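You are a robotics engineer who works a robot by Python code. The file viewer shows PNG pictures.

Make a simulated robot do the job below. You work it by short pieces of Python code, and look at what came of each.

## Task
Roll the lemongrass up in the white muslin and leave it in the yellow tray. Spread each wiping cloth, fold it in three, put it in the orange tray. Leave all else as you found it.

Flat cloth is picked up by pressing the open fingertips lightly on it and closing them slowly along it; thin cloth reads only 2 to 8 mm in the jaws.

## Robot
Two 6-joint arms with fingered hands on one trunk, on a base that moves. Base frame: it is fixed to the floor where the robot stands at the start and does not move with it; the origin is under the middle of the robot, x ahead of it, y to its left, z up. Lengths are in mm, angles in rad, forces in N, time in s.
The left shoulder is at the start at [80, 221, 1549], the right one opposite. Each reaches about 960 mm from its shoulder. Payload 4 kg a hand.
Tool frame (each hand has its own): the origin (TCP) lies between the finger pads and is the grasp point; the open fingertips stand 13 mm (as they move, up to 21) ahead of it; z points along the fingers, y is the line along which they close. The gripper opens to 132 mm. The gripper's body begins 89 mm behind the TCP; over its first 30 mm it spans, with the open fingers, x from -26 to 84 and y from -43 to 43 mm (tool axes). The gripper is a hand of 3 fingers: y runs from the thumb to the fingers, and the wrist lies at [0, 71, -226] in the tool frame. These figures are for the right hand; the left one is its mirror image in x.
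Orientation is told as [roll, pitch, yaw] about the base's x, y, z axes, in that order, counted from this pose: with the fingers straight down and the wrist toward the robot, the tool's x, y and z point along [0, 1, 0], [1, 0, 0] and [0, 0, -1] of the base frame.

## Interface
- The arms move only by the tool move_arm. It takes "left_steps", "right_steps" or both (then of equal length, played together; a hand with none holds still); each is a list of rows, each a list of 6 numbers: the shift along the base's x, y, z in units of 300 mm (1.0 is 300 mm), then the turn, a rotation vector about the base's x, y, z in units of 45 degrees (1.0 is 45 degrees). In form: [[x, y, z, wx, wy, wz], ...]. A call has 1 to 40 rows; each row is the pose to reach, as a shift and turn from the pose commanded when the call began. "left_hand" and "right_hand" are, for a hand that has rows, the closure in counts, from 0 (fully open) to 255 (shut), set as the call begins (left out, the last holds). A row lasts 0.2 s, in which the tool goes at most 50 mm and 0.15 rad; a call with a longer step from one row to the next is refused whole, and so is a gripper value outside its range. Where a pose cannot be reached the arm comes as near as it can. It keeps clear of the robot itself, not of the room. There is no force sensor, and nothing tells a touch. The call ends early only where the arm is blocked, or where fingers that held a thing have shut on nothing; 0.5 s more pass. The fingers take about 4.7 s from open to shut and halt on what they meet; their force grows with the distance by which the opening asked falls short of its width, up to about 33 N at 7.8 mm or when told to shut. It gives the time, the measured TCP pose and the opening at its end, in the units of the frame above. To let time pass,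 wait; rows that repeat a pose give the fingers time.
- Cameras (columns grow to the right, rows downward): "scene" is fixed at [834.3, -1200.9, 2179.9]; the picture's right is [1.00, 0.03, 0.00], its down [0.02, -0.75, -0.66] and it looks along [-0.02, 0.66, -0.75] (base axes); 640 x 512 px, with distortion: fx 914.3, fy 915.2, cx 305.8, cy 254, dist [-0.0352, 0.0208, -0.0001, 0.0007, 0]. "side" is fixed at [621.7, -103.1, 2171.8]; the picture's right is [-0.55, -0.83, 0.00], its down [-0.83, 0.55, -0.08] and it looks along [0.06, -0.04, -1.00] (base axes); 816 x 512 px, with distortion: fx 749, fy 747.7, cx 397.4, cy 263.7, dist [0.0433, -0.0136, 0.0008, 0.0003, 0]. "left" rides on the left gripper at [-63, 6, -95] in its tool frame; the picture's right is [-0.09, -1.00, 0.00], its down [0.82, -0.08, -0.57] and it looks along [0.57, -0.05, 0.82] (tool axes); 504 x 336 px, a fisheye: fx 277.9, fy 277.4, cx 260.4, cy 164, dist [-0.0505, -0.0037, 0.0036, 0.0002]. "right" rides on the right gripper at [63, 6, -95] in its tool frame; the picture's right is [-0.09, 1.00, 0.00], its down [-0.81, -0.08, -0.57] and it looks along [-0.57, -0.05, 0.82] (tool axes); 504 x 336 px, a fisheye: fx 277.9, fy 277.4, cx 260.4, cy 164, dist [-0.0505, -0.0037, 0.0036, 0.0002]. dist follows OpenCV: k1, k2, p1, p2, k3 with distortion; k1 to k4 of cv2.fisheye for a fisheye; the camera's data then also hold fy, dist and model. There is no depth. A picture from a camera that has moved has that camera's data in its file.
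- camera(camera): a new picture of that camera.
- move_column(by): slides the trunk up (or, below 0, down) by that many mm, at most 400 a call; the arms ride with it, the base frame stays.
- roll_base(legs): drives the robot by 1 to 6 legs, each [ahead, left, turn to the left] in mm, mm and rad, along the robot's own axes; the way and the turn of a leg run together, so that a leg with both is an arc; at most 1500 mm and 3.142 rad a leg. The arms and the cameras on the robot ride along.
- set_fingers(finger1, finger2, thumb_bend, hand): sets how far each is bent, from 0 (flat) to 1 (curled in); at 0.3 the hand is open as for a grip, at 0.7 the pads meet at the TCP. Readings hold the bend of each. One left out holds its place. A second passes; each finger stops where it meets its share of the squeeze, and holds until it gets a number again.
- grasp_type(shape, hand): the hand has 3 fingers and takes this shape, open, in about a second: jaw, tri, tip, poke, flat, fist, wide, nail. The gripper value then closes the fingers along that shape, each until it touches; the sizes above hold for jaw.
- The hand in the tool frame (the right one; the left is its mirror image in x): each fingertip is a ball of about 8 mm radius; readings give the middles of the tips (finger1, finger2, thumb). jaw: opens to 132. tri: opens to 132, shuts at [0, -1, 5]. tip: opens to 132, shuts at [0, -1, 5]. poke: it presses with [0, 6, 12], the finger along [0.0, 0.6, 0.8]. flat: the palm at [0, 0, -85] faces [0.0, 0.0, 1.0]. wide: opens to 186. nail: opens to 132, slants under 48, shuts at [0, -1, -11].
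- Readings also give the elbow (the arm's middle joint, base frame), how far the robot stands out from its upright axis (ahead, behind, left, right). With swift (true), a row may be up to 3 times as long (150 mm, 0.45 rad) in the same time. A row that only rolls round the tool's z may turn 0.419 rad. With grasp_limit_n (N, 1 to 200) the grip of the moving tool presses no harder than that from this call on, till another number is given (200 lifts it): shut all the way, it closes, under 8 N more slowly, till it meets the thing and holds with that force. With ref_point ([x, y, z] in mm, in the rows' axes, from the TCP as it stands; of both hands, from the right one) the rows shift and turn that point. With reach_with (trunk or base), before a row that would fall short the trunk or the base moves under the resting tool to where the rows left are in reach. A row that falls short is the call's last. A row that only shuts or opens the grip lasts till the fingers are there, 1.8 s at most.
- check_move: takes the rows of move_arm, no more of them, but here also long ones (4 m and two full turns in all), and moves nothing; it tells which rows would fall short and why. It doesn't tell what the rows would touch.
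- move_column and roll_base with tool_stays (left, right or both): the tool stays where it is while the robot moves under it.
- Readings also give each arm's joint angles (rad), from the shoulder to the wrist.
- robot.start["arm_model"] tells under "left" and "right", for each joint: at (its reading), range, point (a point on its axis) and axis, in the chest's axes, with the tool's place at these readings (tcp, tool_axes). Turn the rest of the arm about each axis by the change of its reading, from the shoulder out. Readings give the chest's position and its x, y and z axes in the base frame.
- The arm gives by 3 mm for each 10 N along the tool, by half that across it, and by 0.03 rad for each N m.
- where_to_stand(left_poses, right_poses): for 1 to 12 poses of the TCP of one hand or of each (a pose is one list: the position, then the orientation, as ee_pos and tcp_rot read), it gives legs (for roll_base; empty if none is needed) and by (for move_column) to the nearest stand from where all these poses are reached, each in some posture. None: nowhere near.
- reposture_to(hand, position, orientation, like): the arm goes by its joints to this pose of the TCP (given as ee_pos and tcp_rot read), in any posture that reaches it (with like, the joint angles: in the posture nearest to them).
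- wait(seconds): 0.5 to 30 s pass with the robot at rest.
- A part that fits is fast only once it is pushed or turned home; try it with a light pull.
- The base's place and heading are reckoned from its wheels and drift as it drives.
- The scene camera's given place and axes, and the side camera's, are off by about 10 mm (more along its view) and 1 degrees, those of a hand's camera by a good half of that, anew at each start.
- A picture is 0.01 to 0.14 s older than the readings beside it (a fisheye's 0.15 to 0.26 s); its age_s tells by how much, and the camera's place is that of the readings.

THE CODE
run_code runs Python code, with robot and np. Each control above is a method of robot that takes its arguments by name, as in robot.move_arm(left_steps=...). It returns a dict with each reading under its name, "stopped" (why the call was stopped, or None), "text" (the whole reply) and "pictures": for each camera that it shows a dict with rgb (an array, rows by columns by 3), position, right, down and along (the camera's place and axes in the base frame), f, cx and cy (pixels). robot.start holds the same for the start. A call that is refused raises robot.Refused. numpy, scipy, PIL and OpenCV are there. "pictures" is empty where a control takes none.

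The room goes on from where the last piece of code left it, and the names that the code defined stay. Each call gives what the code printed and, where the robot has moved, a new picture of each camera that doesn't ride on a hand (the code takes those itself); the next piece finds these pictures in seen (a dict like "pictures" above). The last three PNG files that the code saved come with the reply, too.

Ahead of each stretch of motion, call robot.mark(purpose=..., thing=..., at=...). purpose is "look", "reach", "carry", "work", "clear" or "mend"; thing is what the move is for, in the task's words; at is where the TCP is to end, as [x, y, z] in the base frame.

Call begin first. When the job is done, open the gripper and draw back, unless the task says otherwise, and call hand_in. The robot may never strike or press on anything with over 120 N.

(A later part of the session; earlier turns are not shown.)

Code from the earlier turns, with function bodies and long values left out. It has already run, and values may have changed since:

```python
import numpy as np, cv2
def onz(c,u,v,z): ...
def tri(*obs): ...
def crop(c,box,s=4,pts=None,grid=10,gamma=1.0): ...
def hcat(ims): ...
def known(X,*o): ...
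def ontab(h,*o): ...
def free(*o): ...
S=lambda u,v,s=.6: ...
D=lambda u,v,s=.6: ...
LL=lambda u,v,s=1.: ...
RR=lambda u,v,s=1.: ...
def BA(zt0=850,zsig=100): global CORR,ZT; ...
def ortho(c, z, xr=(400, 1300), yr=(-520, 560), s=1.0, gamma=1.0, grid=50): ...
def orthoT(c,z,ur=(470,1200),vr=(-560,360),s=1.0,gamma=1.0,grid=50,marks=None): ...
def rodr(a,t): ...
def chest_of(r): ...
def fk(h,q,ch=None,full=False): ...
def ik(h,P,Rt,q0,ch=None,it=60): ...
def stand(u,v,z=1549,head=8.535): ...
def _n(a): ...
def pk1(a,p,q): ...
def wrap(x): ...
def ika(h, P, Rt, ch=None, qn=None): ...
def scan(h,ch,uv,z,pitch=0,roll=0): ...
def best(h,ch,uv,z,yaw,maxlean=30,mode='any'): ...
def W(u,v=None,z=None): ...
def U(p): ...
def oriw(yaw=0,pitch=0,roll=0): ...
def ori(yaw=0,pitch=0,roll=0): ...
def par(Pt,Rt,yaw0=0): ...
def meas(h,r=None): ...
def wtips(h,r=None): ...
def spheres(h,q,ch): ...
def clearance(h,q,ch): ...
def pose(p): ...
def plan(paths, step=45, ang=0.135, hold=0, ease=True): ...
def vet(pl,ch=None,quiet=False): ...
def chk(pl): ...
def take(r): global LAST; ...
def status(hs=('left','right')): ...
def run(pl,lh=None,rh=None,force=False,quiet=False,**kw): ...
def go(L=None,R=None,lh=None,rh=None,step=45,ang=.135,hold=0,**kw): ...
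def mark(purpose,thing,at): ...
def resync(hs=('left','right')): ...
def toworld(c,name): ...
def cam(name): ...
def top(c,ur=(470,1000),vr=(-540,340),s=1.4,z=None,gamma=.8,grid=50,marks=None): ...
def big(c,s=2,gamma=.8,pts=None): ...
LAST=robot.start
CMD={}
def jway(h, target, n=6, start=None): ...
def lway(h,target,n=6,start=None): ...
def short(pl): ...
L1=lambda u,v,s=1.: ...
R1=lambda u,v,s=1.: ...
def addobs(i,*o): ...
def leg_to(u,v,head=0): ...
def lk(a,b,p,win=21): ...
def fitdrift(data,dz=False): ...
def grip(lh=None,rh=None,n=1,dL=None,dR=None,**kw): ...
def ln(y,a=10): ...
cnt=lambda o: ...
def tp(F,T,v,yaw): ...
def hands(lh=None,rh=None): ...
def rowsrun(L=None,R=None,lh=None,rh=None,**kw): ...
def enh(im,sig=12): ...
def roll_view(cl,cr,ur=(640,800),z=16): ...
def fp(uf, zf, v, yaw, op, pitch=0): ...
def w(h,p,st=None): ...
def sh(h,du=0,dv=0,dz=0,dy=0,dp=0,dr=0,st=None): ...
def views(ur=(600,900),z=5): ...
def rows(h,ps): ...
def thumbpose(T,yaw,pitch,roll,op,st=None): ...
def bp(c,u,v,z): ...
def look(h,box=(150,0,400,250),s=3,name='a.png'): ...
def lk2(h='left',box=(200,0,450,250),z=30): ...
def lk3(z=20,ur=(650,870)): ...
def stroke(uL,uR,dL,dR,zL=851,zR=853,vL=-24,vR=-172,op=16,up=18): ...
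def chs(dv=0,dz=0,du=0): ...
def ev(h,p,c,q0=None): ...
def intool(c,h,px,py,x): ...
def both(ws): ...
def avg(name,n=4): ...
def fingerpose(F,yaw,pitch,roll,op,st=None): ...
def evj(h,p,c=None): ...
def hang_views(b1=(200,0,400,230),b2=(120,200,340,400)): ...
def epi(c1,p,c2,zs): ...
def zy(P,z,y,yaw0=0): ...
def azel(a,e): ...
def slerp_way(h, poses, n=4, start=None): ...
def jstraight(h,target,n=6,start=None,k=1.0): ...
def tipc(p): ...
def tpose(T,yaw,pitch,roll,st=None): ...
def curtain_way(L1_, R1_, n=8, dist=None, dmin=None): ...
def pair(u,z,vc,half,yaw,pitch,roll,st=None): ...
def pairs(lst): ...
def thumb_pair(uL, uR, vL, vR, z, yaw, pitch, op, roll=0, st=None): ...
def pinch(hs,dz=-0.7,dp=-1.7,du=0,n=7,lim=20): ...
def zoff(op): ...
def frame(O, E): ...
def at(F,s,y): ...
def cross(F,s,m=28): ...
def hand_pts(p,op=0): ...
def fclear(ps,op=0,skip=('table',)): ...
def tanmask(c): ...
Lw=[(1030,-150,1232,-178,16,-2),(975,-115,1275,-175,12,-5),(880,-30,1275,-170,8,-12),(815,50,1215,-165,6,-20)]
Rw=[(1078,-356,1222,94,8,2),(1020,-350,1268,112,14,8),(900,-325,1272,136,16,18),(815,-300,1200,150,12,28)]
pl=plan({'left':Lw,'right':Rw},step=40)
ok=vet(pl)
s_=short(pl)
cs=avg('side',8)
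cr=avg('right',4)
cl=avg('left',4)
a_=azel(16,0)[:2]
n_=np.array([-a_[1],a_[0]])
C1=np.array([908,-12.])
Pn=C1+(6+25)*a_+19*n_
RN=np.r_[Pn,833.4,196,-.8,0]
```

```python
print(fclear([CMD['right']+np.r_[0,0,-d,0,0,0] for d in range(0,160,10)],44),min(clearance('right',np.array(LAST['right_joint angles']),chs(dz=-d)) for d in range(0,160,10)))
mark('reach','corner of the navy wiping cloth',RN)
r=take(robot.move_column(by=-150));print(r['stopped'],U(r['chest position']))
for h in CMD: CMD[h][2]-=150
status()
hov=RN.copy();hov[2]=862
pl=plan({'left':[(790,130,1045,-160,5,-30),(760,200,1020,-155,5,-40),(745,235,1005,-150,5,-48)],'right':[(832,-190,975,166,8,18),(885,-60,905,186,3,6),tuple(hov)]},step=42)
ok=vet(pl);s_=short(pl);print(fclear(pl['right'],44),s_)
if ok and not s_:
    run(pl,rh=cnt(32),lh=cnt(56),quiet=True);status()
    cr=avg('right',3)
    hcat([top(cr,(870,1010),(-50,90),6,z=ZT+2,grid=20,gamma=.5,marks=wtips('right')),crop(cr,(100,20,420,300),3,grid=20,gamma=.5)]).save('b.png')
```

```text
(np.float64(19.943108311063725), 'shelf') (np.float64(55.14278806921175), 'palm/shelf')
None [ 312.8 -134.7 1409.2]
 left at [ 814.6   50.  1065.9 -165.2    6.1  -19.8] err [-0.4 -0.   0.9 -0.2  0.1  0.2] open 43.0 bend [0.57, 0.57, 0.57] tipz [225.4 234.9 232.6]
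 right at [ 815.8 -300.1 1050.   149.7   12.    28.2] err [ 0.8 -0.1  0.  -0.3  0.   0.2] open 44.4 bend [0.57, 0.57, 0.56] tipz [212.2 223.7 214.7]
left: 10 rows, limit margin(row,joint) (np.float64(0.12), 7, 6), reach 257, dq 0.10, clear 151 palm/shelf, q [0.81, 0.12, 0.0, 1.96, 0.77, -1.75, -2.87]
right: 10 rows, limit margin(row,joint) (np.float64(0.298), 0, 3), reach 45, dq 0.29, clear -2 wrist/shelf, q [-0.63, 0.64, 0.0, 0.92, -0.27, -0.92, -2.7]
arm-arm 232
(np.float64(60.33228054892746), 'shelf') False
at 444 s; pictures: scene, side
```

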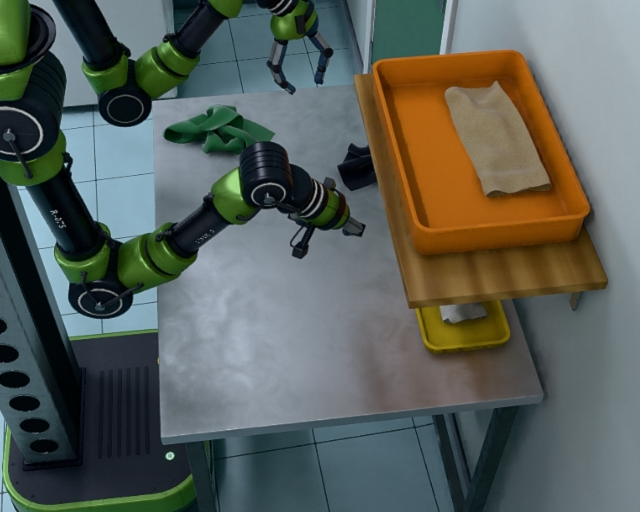

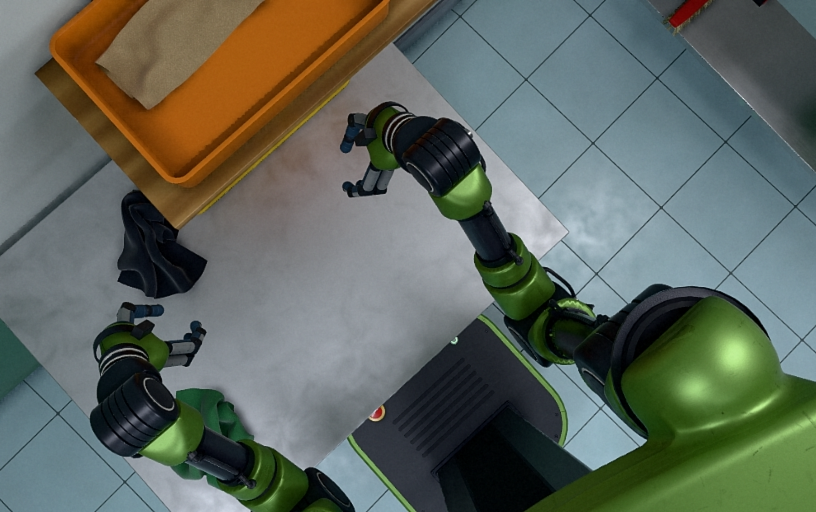

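```python
pl=plan({'left':[(790,130,1045,-160,5,-30),(760,200,1020,-155,5,-40),(745,235,1005,-150,5,-48)],'right':[(815,-190,975,166,13,18),(858,-50,905,186,13,6),(927,13,866,196,8,0)]},step=42)
ok=vet(pl);s_=short(pl);print(fclear(pl['right'],44),s_)
if ok and not s_:
    run(pl,rh=cnt(32),lh=cnt(56),quiet=True);status()
    cr=avg('right',3)
    hcat([top(cr,(870,1010),(-50,90),6,z=ZT+2,grid=20,gamma=.5,marks=wtips('right')),crop(cr,(100,20,420,300),3,grid=20,gamma=.5)]).save('b.png')
```

```text
left: 10 rows, limit margin(row,joint) (np.float64(0.12), 7, 6), reach 257, dq 0.10, clear 153 palm/shelf, q [0.81, 0.12, 0.0, 1.96, 0.77, -1.75, -2.87]
right: 10 rows, limit margin(row,joint) (np.float64(0.281), 0, 3), reach 69, dq 0.26, clear 26 wrist/shelf, q [-0.67, 0.52, 0.0, 1.1, -0.41, -0.87, -2.62]
arm-arm 223
(np.float64(61.32411374221583), 'shelf') False
 left at [ 746.2  235.3 1004.3 -150.     5.   -48.1] err [ 1.2  0.3 -0.7 -0.   0.  -0.1] open 56.1 bend [0.53, 0.53, 0.53] tipz [173.5 189.9 160.7]
 right at [929.1  13.4 863.9 196.    7.7  -0.2] err [ 2.1  0.4 -2.1 -0.  -0.3 -0.2] open 32.2 bend [0.6, 0.61, 0.6] tipz [26.6 25.6 33.1]
at 448 s; pictures: scene, side, b.png
```

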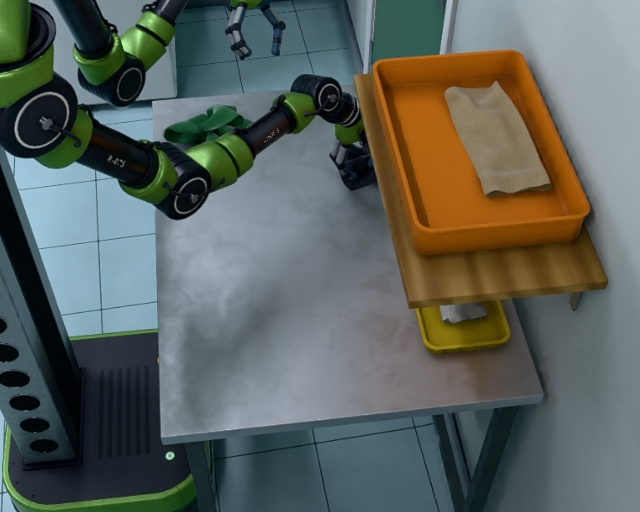

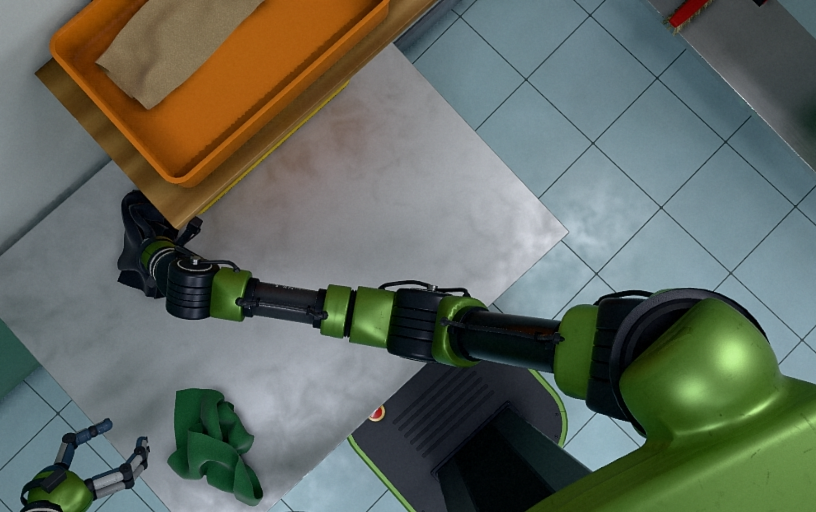

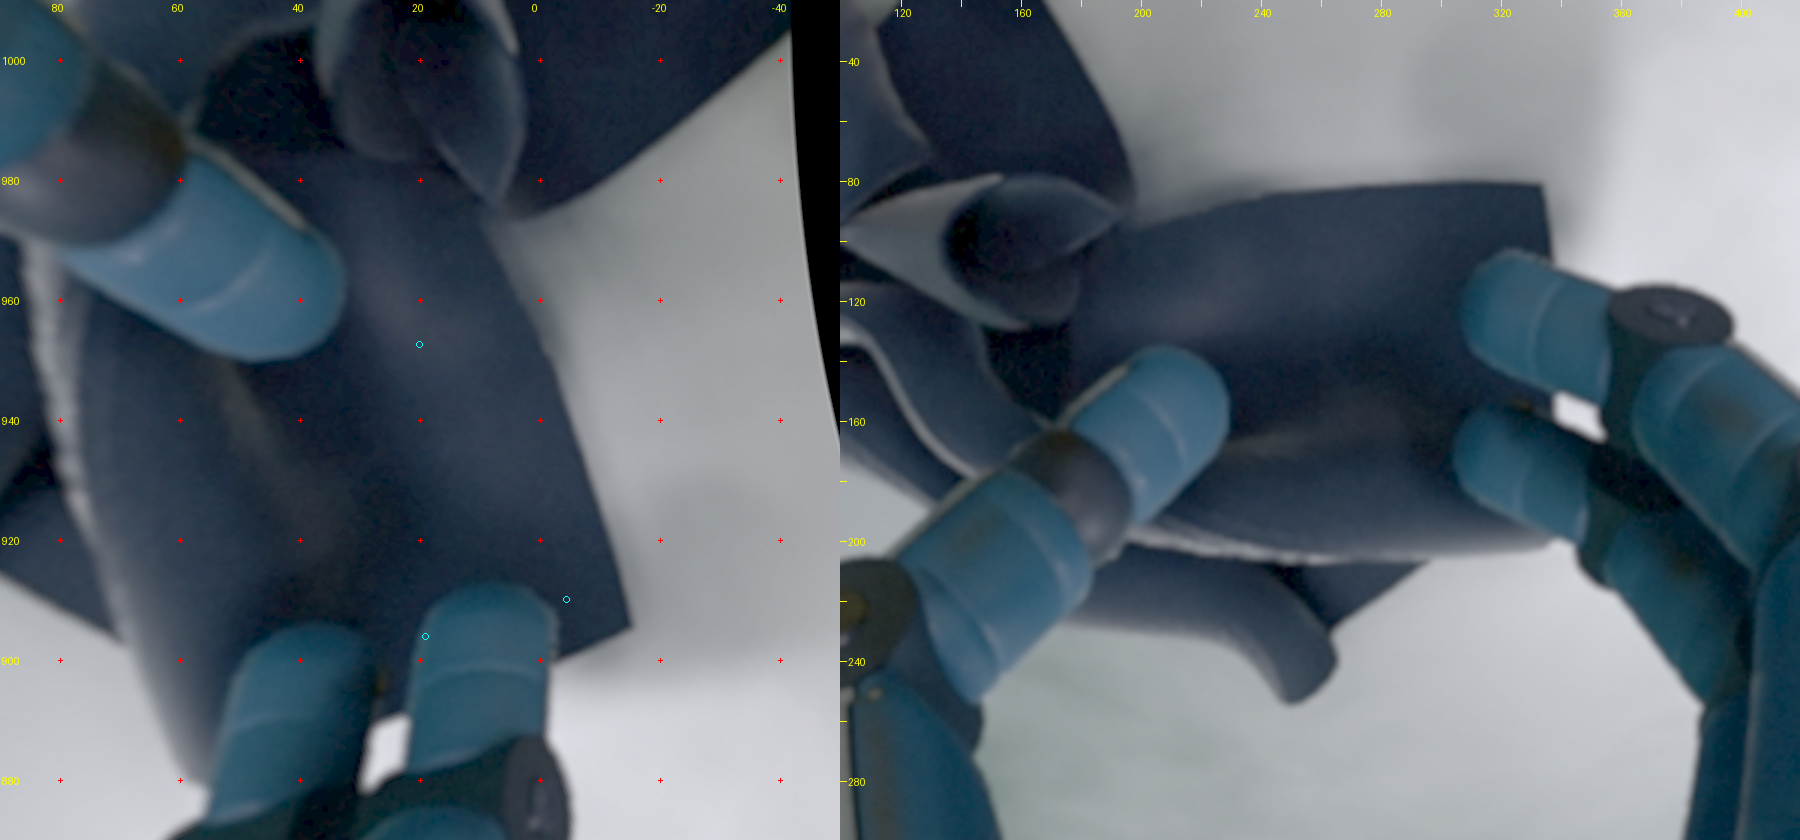

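```python
go(R=[(927,12,846,196,1,0,11),(927,12,839,196,-.4,0,7),(927,12,834.0,196,-.4,0,6)])
pinch(('right',),dz=0,dp=0,n=8,lim=22)
cr=avg('right',2)
crop(cr,(100,20,420,300),3,grid=20,gamma=.5).save('b.png')
```

```text
right: 4 rows, limit margin(row,joint) (np.float64(0.328), 2, 6), reach 38, dq 0.08, clear 20 wrist/shelf, q [-0.63, 0.62, 0.0, 0.87, -0.29, -0.85, -2.67]
t 448.9 chest [ 311.8 -132.8 1409.7]
 right at [929.7  12.8 835.8 195.9  -0.5  -0. ] err [ 2.7  0.8  1.8 -0.1 -0.1 -0. ] open 32.2 bend [0.6, 0.61, 0.6] tipz [1.3 1.2 1.6]
right: 8 rows, limit margin(row,joint) (np.float64(0.336), 0, 6), reach 37, dq 0.00, clear 30 wrist/shelf, q [-0.63, 0.62, 0.0, 0.86, -0.29, -0.84, -2.67]
t 452.7 chest [ 312.2 -132.7 1409.5]
 right at [930.1  13.5 835.7 195.9  -0.4   0.1] err [ 3.1  1.5  1.7 -0.1 -0.   0.1] open 0.0 bend [0.72, 0.72, 0.69] tipz [1.  1.3 2. ]
at 453 s; pictures: scene, side, b.png
```

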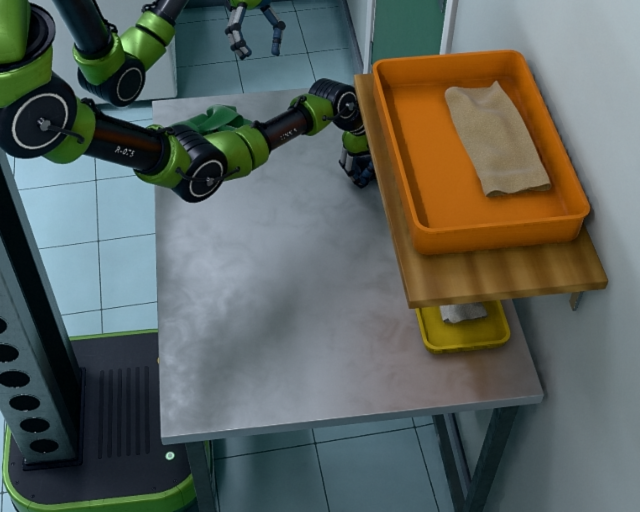

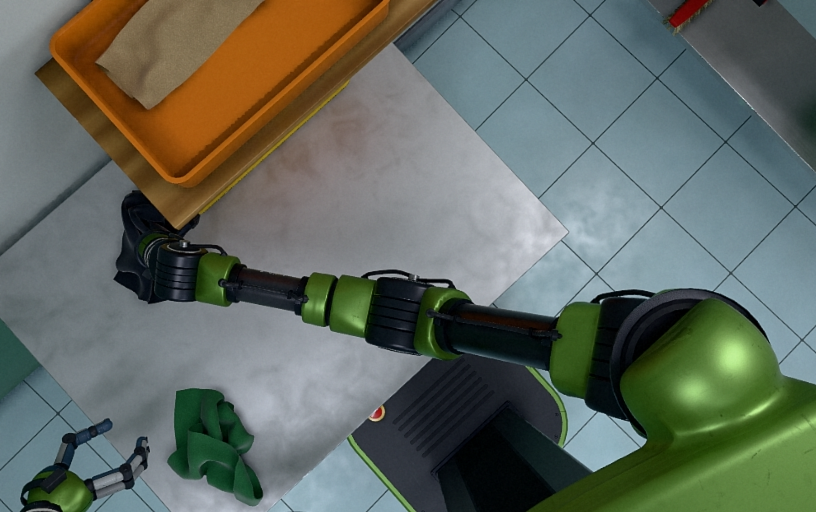

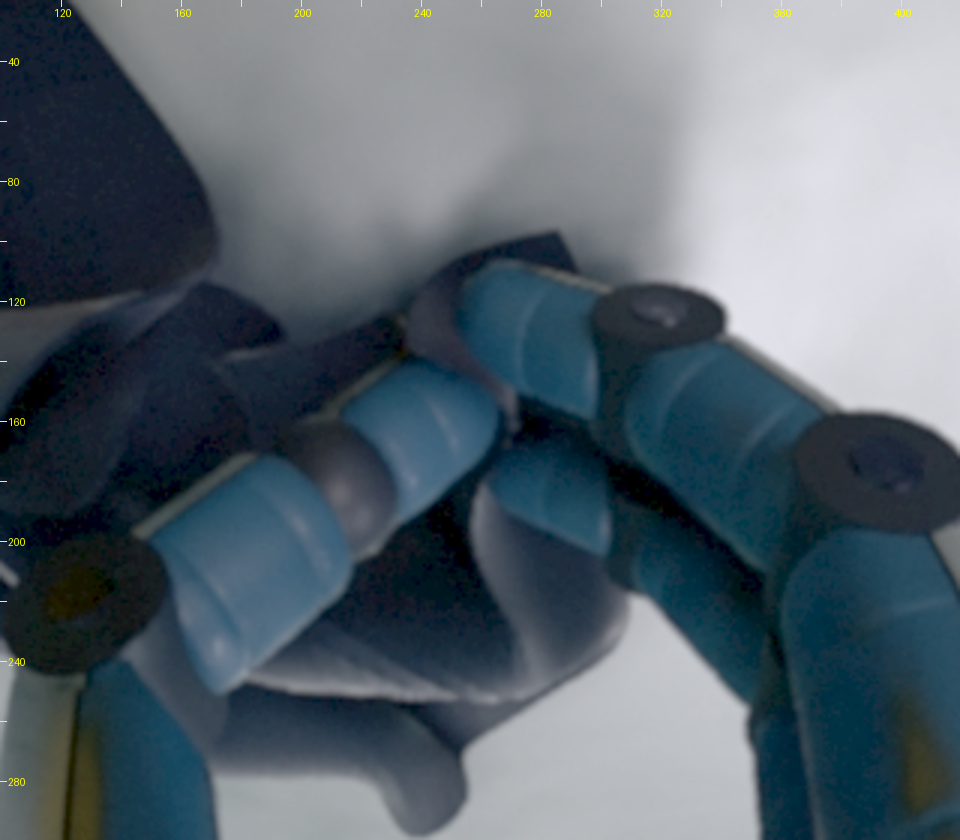

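```python
pl=plan({'right':[(915,8,858,195,8,0),(868,-15,915,190,14,6),(815,-110,1010,176,10,22),(784,-215,1075,163,6,38),(775,-259,1105,157,5,45)],
         'left':[(745,233,1005,-150,5,-48),(745,225,1005,-150,5,-49),(748,170,1003,-150,5,-54),(755,80,1000,-150,5,-59),(758,20,998,-150,5,-62)]},step=30)
ok=vet(pl);s_=short(pl);print(fclear(pl['right']),s_)
if ok and not s_:
    mark('work','lift the navy wiping cloth to spread it',(775,-259,1255))
    run(pl,quiet=True)
    r=take(robot.move_column(by=150,tool_stays='left'));print(r['stopped'],U(r['chest position']));CMD['right'][2]+=150;status()
    cl,cr,cs,cc=cam('left'),cam('right'),cam('side'),cam('scene')
    hcat([big(cl,1,gamma=.6),big(cr,1,gamma=.6)]).save('b.png')
```

```text
right: 15 rows, limit margin(row,joint) (np.float64(0.178), 14, 3), reach 70, dq 0.20, clear 36 wrist/shelf, q [0.14, 0.06, 0.0, 2.39, 0.45, -1.7, -2.36]
left: 15 rows, limit margin(row,joint) (np.float64(0.135), 0, 6), reach 259, dq 0.08, clear 154 cam/table, q [0.37, -0.15, 0.0, 2.12, 0.77, -1.43, -2.52]
arm-arm 224
(np.float64(59.5150502768536), 'shelf') False
None [ 311.9 -134.7 1559.5]
 left at [ 758.7   20.   997.2 -149.8    5.3  -62.1] err [ 0.7  0.  -0.8  0.2  0.3 -0.1] open 56.1 bend [0.53, 0.53, 0.53] tipz [168.8 187.9 151.6]
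 right at [ 776.2 -259.6 1253.5  157.1    4.9   44.7] err [ 1.2 -0.6 -1.5  0.1 -0.1 -0.3] open 0.0 bend [0.72, 0.72, 0.69] tipz [412.6 429.8 418.9]
at 460 s; pictures: scene, side, b.png
```

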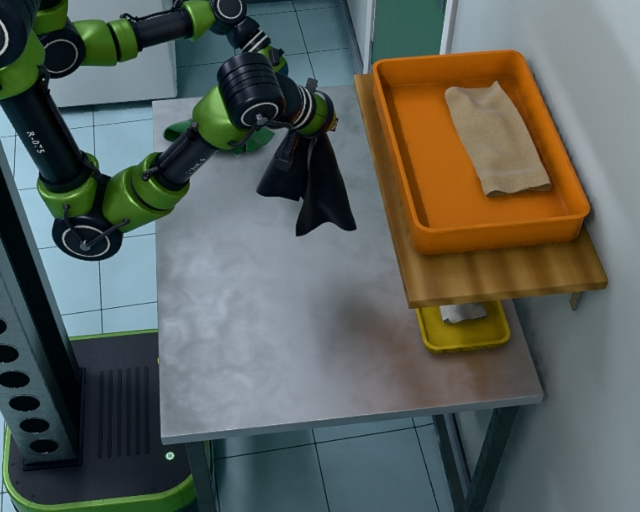

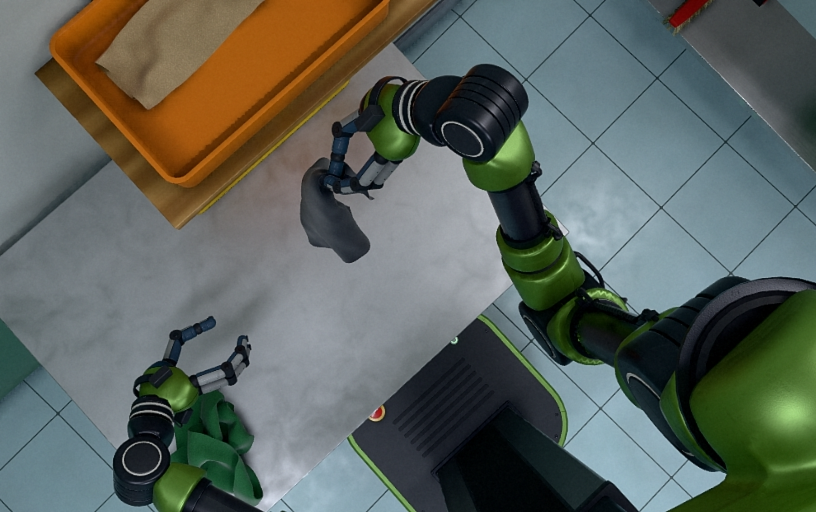

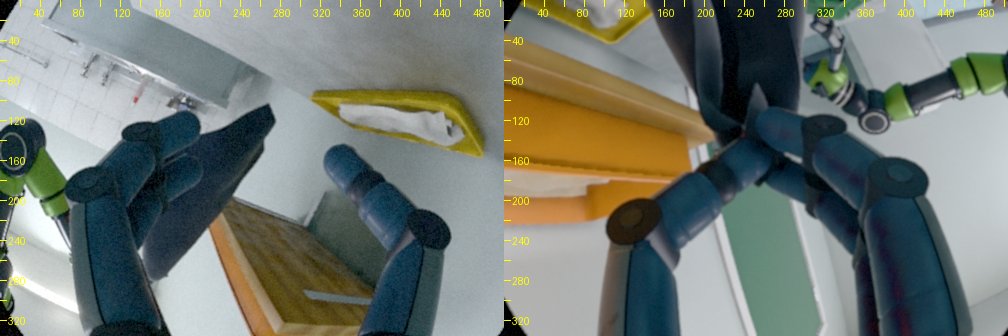

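```python
cl,cr,cs,cc=cam('left'),cam('right'),cam('side'),cam('scene')
hcat([crop(cs,(280,140,400,280),6,grid=10,gamma=.5),crop(cc,(240,100,375,250),6,grid=10,gamma=.45)]).save('a.png')
hcat([crop(cl,(130,85,300,300),4,grid=10,gamma=.45),crop(cr,(140,0,340,200),4,grid=10,gamma=.45)]).save('b.png')
```

```text
at 463 s; pictures: a.png, b.png
```

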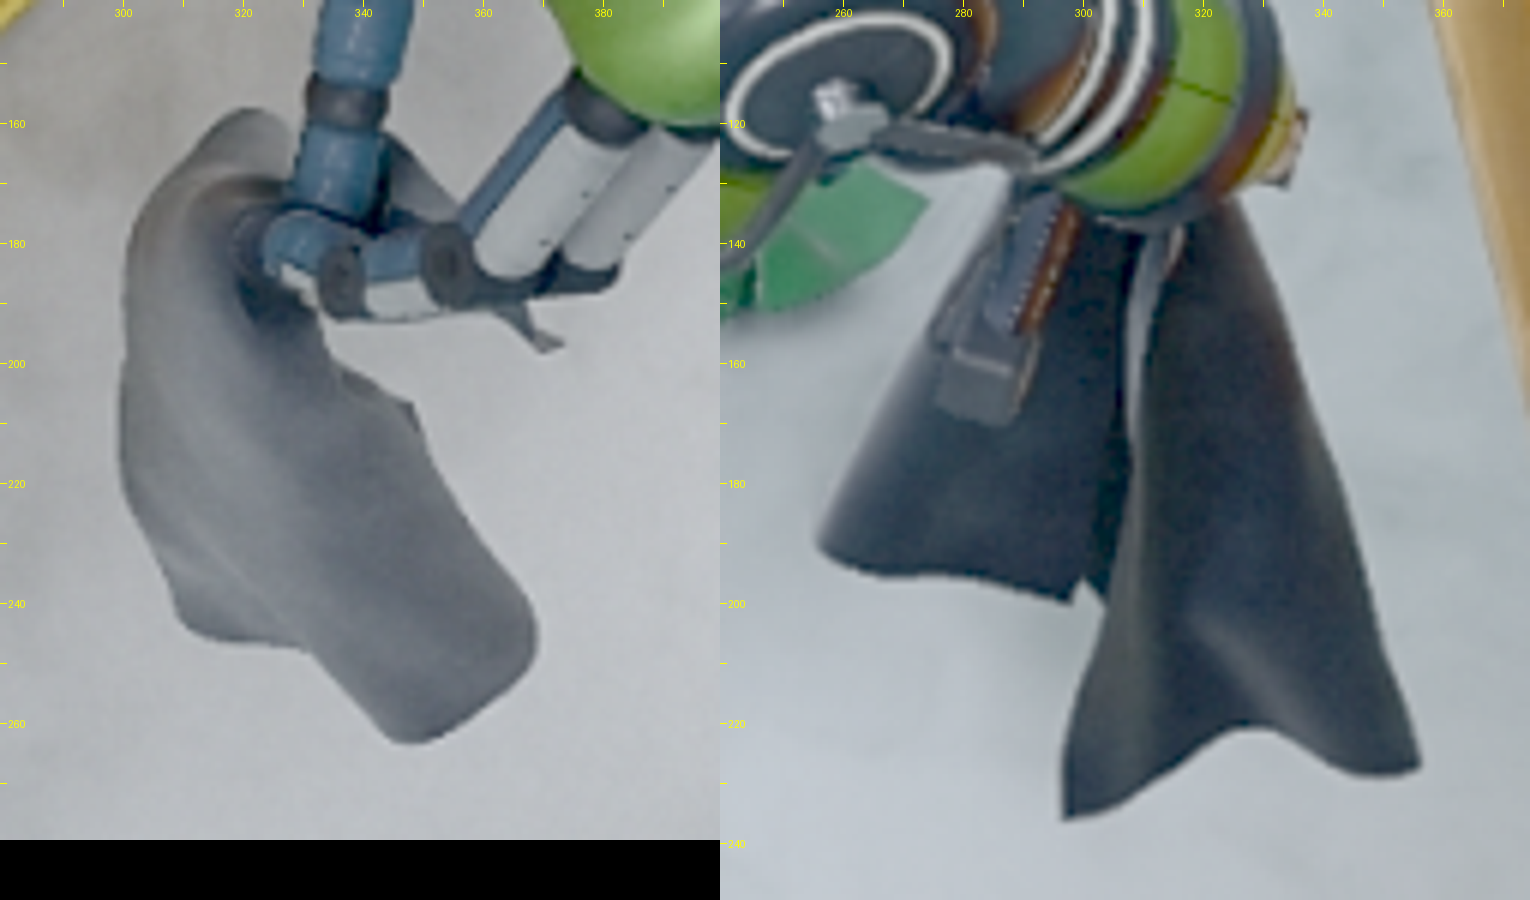

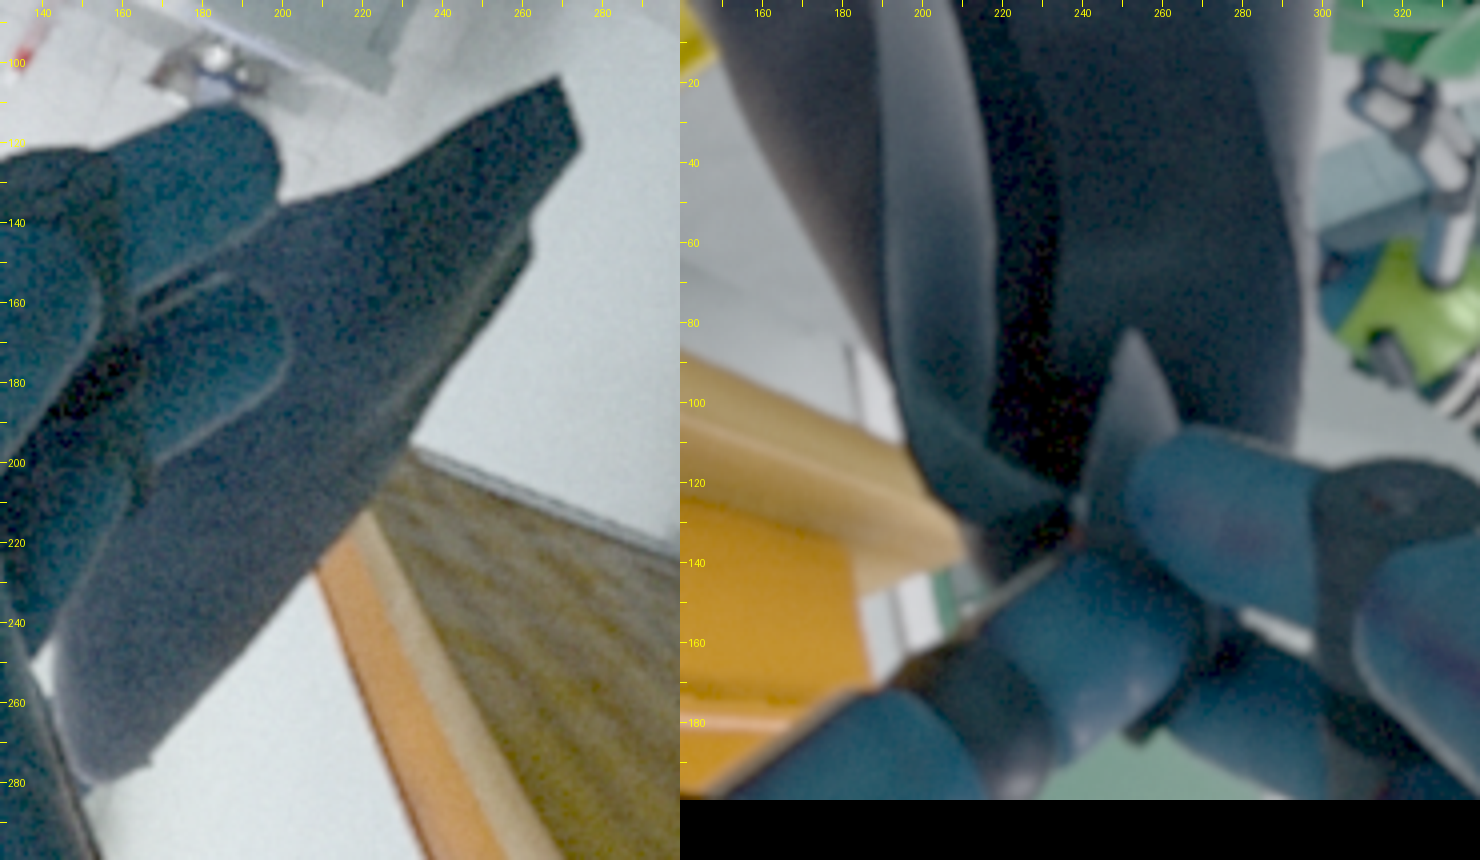

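```python
TR=tipc(CMD['right']);print(TR)
for nm,o in (('C2',[(cc,298.5,200),(cs,348.3,206.5)]),('C3',[(cc,296.5,236),(cs,373.3,196.7)]),('C3b',[(cc,296.5,236),(cs,370,198.3)]),('lobe near',[(cc,255.5,190),(cs,366,251)]),('lobe far',[(cc,356,227),(cs,321,158)]),('C4',[(cl,269,103),(cs,311,244)]),('C4b',[(cl,275,121),(cs,311,244)])):
    P,e=tri(*o);print(nm,np.round(P,1),np.round(e,1),'dist',round(np.linalg.norm(P-TR)))
hcat([top(cs,(660,900),(-380,-120),3,z=1000,grid=20,gamma=.5),crop(cl,(130,60,330,300),3,grid=20,gamma=.4)]).save('a.png')
```

```text
[ 775.4 -255.5 1251.5]
C2 [ 769.9 -253.9 1063.8] [0.3 0.3] dist 188
C3 [ 761.4 -295.2 1020.7] [0.6 0.6] dist 235
C3b [ 762.9 -290.3 1015.2] [1.5 1.5] dist 239
lobe near [ 701.1 -228.  1070.5] [1.1 1.1] dist 198
lobe far [ 865.3 -277.2 1008.3] [0.2 0.2] dist 260
C4 [ 797.9 -168.9  941.2] [13.7 13.7] dist 323
C4b [ 803.7 -165.5  955.6] [22.3 22.3] dist 311
at 463 s; pictures: a.png
```

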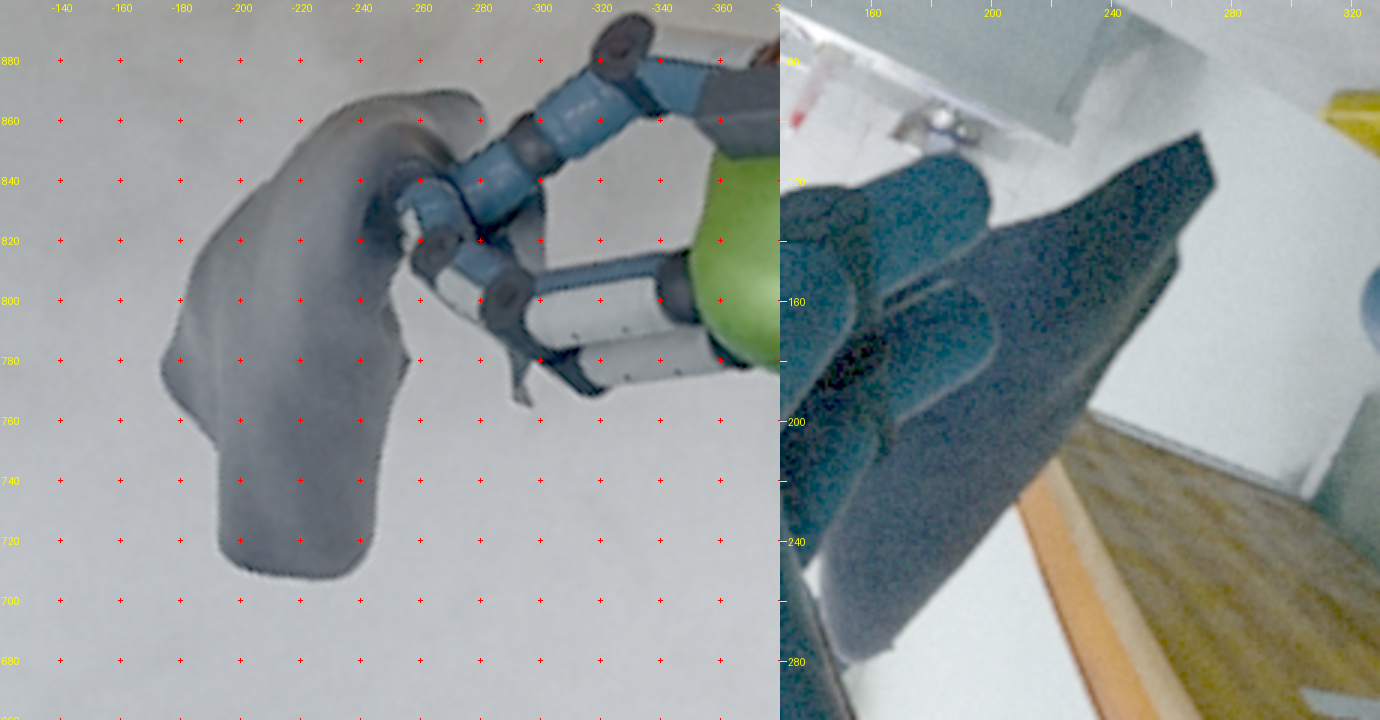

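```python
cl,cr,cs,cc=cam('left'),cam('right'),avg('side',3),avg('scene',3)
def onv(c,px,py,v):
    a=onz(c,px,py,1000);b=onz(c,px,py,1100);k=(v-a[1])/(b[1]-a[1]);return a+(b-a)*k
for p_ in((296.5,236),(297,222),(303,203),(310,231),(320,223)): print(p_,np.round(onv(cc,*p_,-293)))
G=np.array([784,-295,1040.])
for az in(0,-10,-22):
  for el in(5,-5,-15):
    p=np.array(zy(G,azel(az,el),azel(az-90,0),-150));q,mg,rs=ika('left',*pose(p),chest_of(LAST));print(az,el,np.round(p),round(mg,2),round(rs),np.round(q,2),np.round(spheres('left',q,chest_of(LAST))[0][0]))
print(np.round([s[0] for s in spheres('right',np.array(LAST['right_joint angles']),chest_of(LAST))]))
crop(cc,(240,100,375,250),6,grid=10,gamma=.45).save('a.png')
```

```text
(296.5, 236) [ 761. -293. 1018.]
(297, 222) [ 762. -293. 1053.]
(303, 203) [ 772. -293. 1097.]
(310, 231) [ 784. -293. 1027.]
(320, 223) [ 801. -293. 1045.]
0 5 [ 784. -295. 1040.  -90.   95.    0.] 0.14 -4 [-1.2  0.6  0.   0.2 -1.4 -1.9  0.8] [ 476. -148. 1279.]
0 -5 [ 784. -295. 1040.  -90.   85.    0.] 0.16 25 [-1.2  0.4  0.   0.7 -1.4 -1.9  0.4] [ 454.  -87. 1232.]
0 -15 [ 784. -295. 1040.  -90.   75.    0.] 0.17 50 [-1.2  0.3  0.   1.  -1.3 -1.8  0.2] [ 448.  -67. 1221.]
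-10 5 [ 784. -295. 1040. -100.   94.  -16.] 0.27 22 [-1.2  0.3  0.   0.7 -1.6 -1.7  0.6] [ 447.  -65. 1220.]
-10 -5 [ 784. -295. 1040. -100.   84.  -15.] 0.32 52 [-1.2  0.3  0.   1.  -1.5 -1.7  0.3] [ 436.  -36. 1207.]
-10 -15 [ 784. -295. 1040. -100.   74.  -13.] 0.33 78 [-1.2  0.2  0.   1.1 -1.3 -1.7  0.1] [ 433.  -23. 1202.]
-22 5 [ 784. -295. 1040. -112.   88.  -36.] 0.5 51 [-1.1  0.2  0.   1.  -1.7 -1.5  0.5] [ 429.   -7. 1197.]
-22 -5 [ 784. -295. 1040. -112.   79.  -32.] 0.55 82 [-1.1  0.1  0.   1.2 -1.5 -1.4  0.2] [ 420.   14. 1191.]
-22 -15 [ 784. -295. 1040. -112.   70.  -28.] 0.56 108 [-1.1  0.1  0.   1.3 -1.4 -1.4 -0. ] [ 417.   23. 1190.]
[[ 445. -363. 1188.]
 [ 493. -369. 1236.]
 [ 530. -374. 1272.]
 [ 566. -379. 1308.]
 [ 603. -384. 1345.]
 [ 639. -389. 1381.]
 [ 683. -372. 1436.]
 [ 693. -419. 1422.]
 [ 721. -379. 1396.]
 [ 747. -365. 1369.]
 [ 762. -340. 1337.]
 [ 735. -370. 1283.]]
at 466 s; pictures: a.png
```

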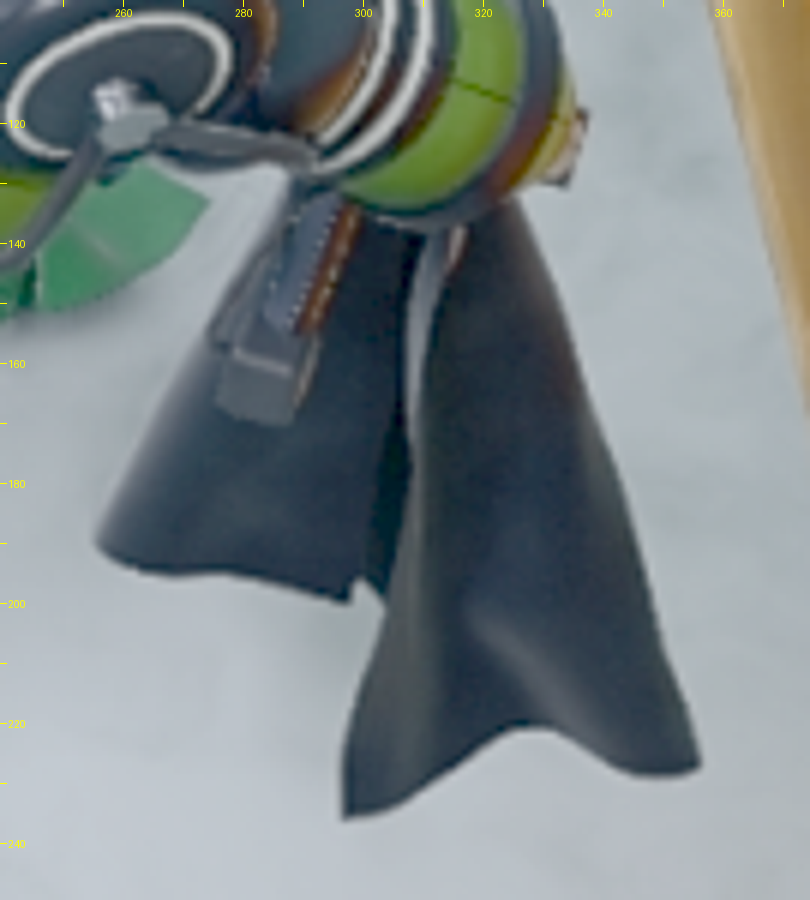

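```python
az,el=-12,-5
G=np.array([781,-294,1038.])
p=np.array(zy(G,azel(az,el),azel(az-90,0),-150));z=azel(az,el);pre=p.copy();pre[:3]-=58*z;pre[2]-=6
mid=p.copy();mid[:3]=(682,-225,1022)
ws=jstraight('left',tuple(mid),6)+[(692,-268,1030,*p[3:]),tuple(pre)]
pl=plan({'left':ws},step=36);pl2=dict(pl);pl2['right']=np.tile(CMD['right'],(len(pl['left']),1));vet(pl2);print(np.round(pl['left']));print(short(pl))
for q in pl['left'][::2]: H=hand_pts(q,46);print(np.round(H[[0,1,3,4]]).tolist())
```

```text
left: 26 rows, limit margin(row,joint) (np.float64(0.003), 13, 5), reach 75, dq 0.15, clear 101 palm/shelf, q [-1.31, 0.14, 0.0, 1.13, -1.43, -1.77, 0.26]
right: 26 rows, limit margin(row,joint) (np.float64(0.178), 0, 3), reach 385, dq 0.00, clear 133 palm/o_front, q [0.13, 0.06, 0.0, 2.39, 0.45, -1.7, -2.36]
arm-arm 10
[[ 755.   10.  999. -146.   -0.  -62.]
 [ 752.   -0. 1000. -142.   -5.  -60.]
 [ 748.  -12. 1001. -138.   -9.  -59.]
 [ 744.  -26. 1002. -132.  -12.  -56.]
 [ 740.  -38. 1004. -127.  -14.  -52.]
 [ 736.  -50. 1005. -122.  -15.  -48.]
 [ 733.  -62. 1006. -117.  -15.  -43.]
 [ 729.  -75. 1007. -112.  -14.  -37.]
 [ 725.  -87. 1008. -108.  -12.  -31.]
 [ 721.  -99. 1010. -105.   -8.  -25.]
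 [ 717. -111. 1011. -103.   -4.  -19.]
 [ 714. -122. 1012. -101.    1.  -13.]
 [ 711. -132. 1013.  -99.    7.   -8.]
 [ 707. -143. 1014.  -99.   14.   -5.]
 [ 704. -154. 1015.  -98.   21.   -3.]
 [ 701. -163. 1016.  -98.   29.   -2.]
 [ 698. -172. 1017.  -98.   37.   -0.]
 [ 696. -181. 1018.  -98.   44.    0.]
 [ 693. -189. 1018.  -98.   52.   -0.]
 [ 690. -194. 1019.  -99.   59.   -3.]
 [ 688. -198. 1019. -100.   66.   -7.]
 [ 686. -202. 1020. -101.   73.  -11.]
 [ 683. -209. 1020. -101.   79.  -15.]
 [ 683. -236. 1024. -102.   83.  -18.]
 [ 693. -269. 1030. -102.   83.  -18.]
 [ 724. -282. 1037. -102.   83.  -18.]]
False
[[781.0, 14.0, 981.0], [735.0, -7.0, 1021.0], [808.0, 72.0, 993.0], [709.0, 34.0, 1063.0]]
[[769.0, -7.0, 977.0], [734.0, -31.0, 1027.0], [798.0, 51.0, 985.0], [721.0, 8.0, 1076.0]]
[[755.0, -28.0, 977.0], [733.0, -61.0, 1028.0], [782.0, 30.0, 987.0], [729.0, -30.0, 1085.0]]
[[743.0, -46.0, 980.0], [731.0, -90.0, 1026.0], [767.0, 12.0, 998.0], [734.0, -71.0, 1088.0]]
[[732.0, -64.0, 987.0], [727.0, -119.0, 1021.0], [751.0, -10.0, 1018.0], [730.0, -115.0, 1086.0]]
[[724.0, -83.0, 996.0], [722.0, -145.0, 1017.0], [734.0, -36.0, 1039.0], [719.0, -156.0, 1081.0]]
[[717.0, -102.0, 1004.0], [718.0, -166.0, 1014.0], [715.0, -63.0, 1056.0], [705.0, -188.0, 1073.0]]
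[[711.0, -122.0, 1010.0], [712.0, -187.0, 1015.0], [694.0, -89.0, 1064.0], [687.0, -215.0, 1068.0]]
[[705.0, -140.0, 1015.0], [707.0, -205.0, 1017.0], [675.0, -109.0, 1064.0], [670.0, -236.0, 1061.0]]
[[700.0, -157.0, 1019.0], [701.0, -222.0, 1021.0], [658.0, -126.0, 1057.0], [654.0, -253.0, 1053.0]]
[[697.0, -166.0, 1019.0], [693.0, -231.0, 1026.0], [649.0, -130.0, 1044.0], [637.0, -257.0, 1047.0]]
[[694.0, -179.0, 1020.0], [684.0, -242.0, 1031.0], [645.0, -138.0, 1030.0], [623.0, -262.0, 1040.0]]
[[704.0, -239.0, 1030.0], [692.0, -302.0, 1042.0], [655.0, -197.0, 1035.0], [630.0, -320.0, 1047.0]]
at 468 s; pictures: scene, side
```

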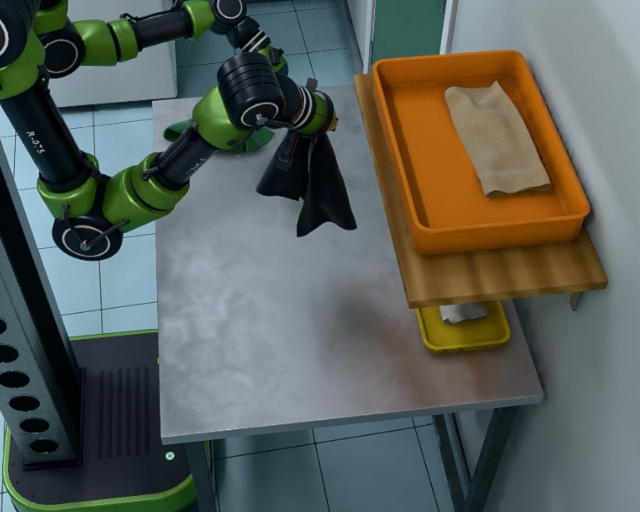

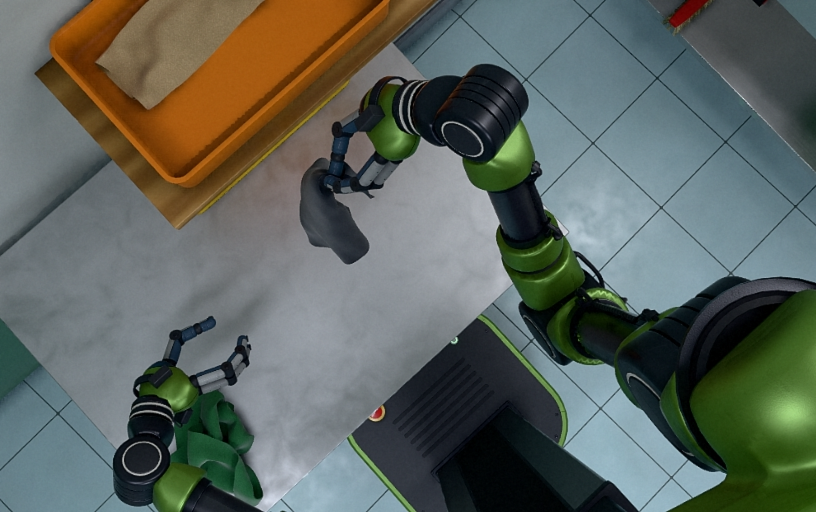

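```python
az,el=-14,-1
p=np.array(zy(G,azel(az,el),azel(az-90,0),-150));z=azel(az,el);pre=p.copy();pre[:3]-=56*z;pre[2]-=5
mid=p.copy();mid[:3]=(684,-205,1012)
ws=jstraight('left',tuple(mid),6,k=.65)+[(698,-258,1024,*p[3:]),tuple(pre)]
pl=plan({'left':ws},step=36);pl2=dict(pl);pl2['right']=np.tile(CMD['right'],(len(pl['left']),1));ok=vet(pl2);s_=short(pl)
lobe=np.array([[u,v,z_] for u,z_ in((701,1070),(715,1110),(730,1068),(735,1150)) for v in(-195,-222,-248)])
print(min(np.linalg.norm(hand_pts(q,46)[:,None]-lobe[None],axis=2).min() for q in pl['left']),np.round(pl['left'][:,2].min()))
if ok and not s_:
    mark('reach','second corner of the navy wiping cloth',p)
    run(pl,lh=cnt(46),quiet=True);status()
    cl,cr,cs,cc=cam('left'),cam('right'),cam('side'),cam('scene')
    big(cl,2,gamma=.5,pts=np.array([[761,-293,1018],G])).save('a.png')
    hcat([crop(cs,(280,140,420,280),5,grid=10,gamma=.5),crop(cc,(220,120,375,270),5,grid=10,gamma=.45)]).save('b.png')
```

```text
left: 27 rows, limit margin(row,joint) (np.float64(0.144), 18, 5), reach 66, dq 0.15, clear 104 cam/table, q [-1.3, 0.13, 0.0, 1.08, -1.49, -1.74, 0.35]
right: 27 rows, limit margin(row,joint) (np.float64(0.178), 0, 3), reach 385, dq 0.00, clear 133 palm/o_front, q [0.13, 0.06, 0.0, 2.39, 0.45, -1.7, -2.36]
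arm-arm 31
35.44210902463616 946.0
 left at [ 727.  -281.2 1034.2 -104.    86.3  -21.4] err [ 0.4 -0.8  0.2 -0.  -0.   0.2] open 46.2 bend [0.56, 0.56, 0.56] tipz [192.8 215.9 204.3]
 right at [ 776.2 -260.  1253.8  157.1    5.    44.8] err [ 1.2 -1.  -1.2  0.1 -0.  -0.2] open 0.0 bend [0.72, 0.72, 0.69] tipz [412.9 430.1 419.2]
at 477 s; pictures: scene, side, a.png, b.png
```

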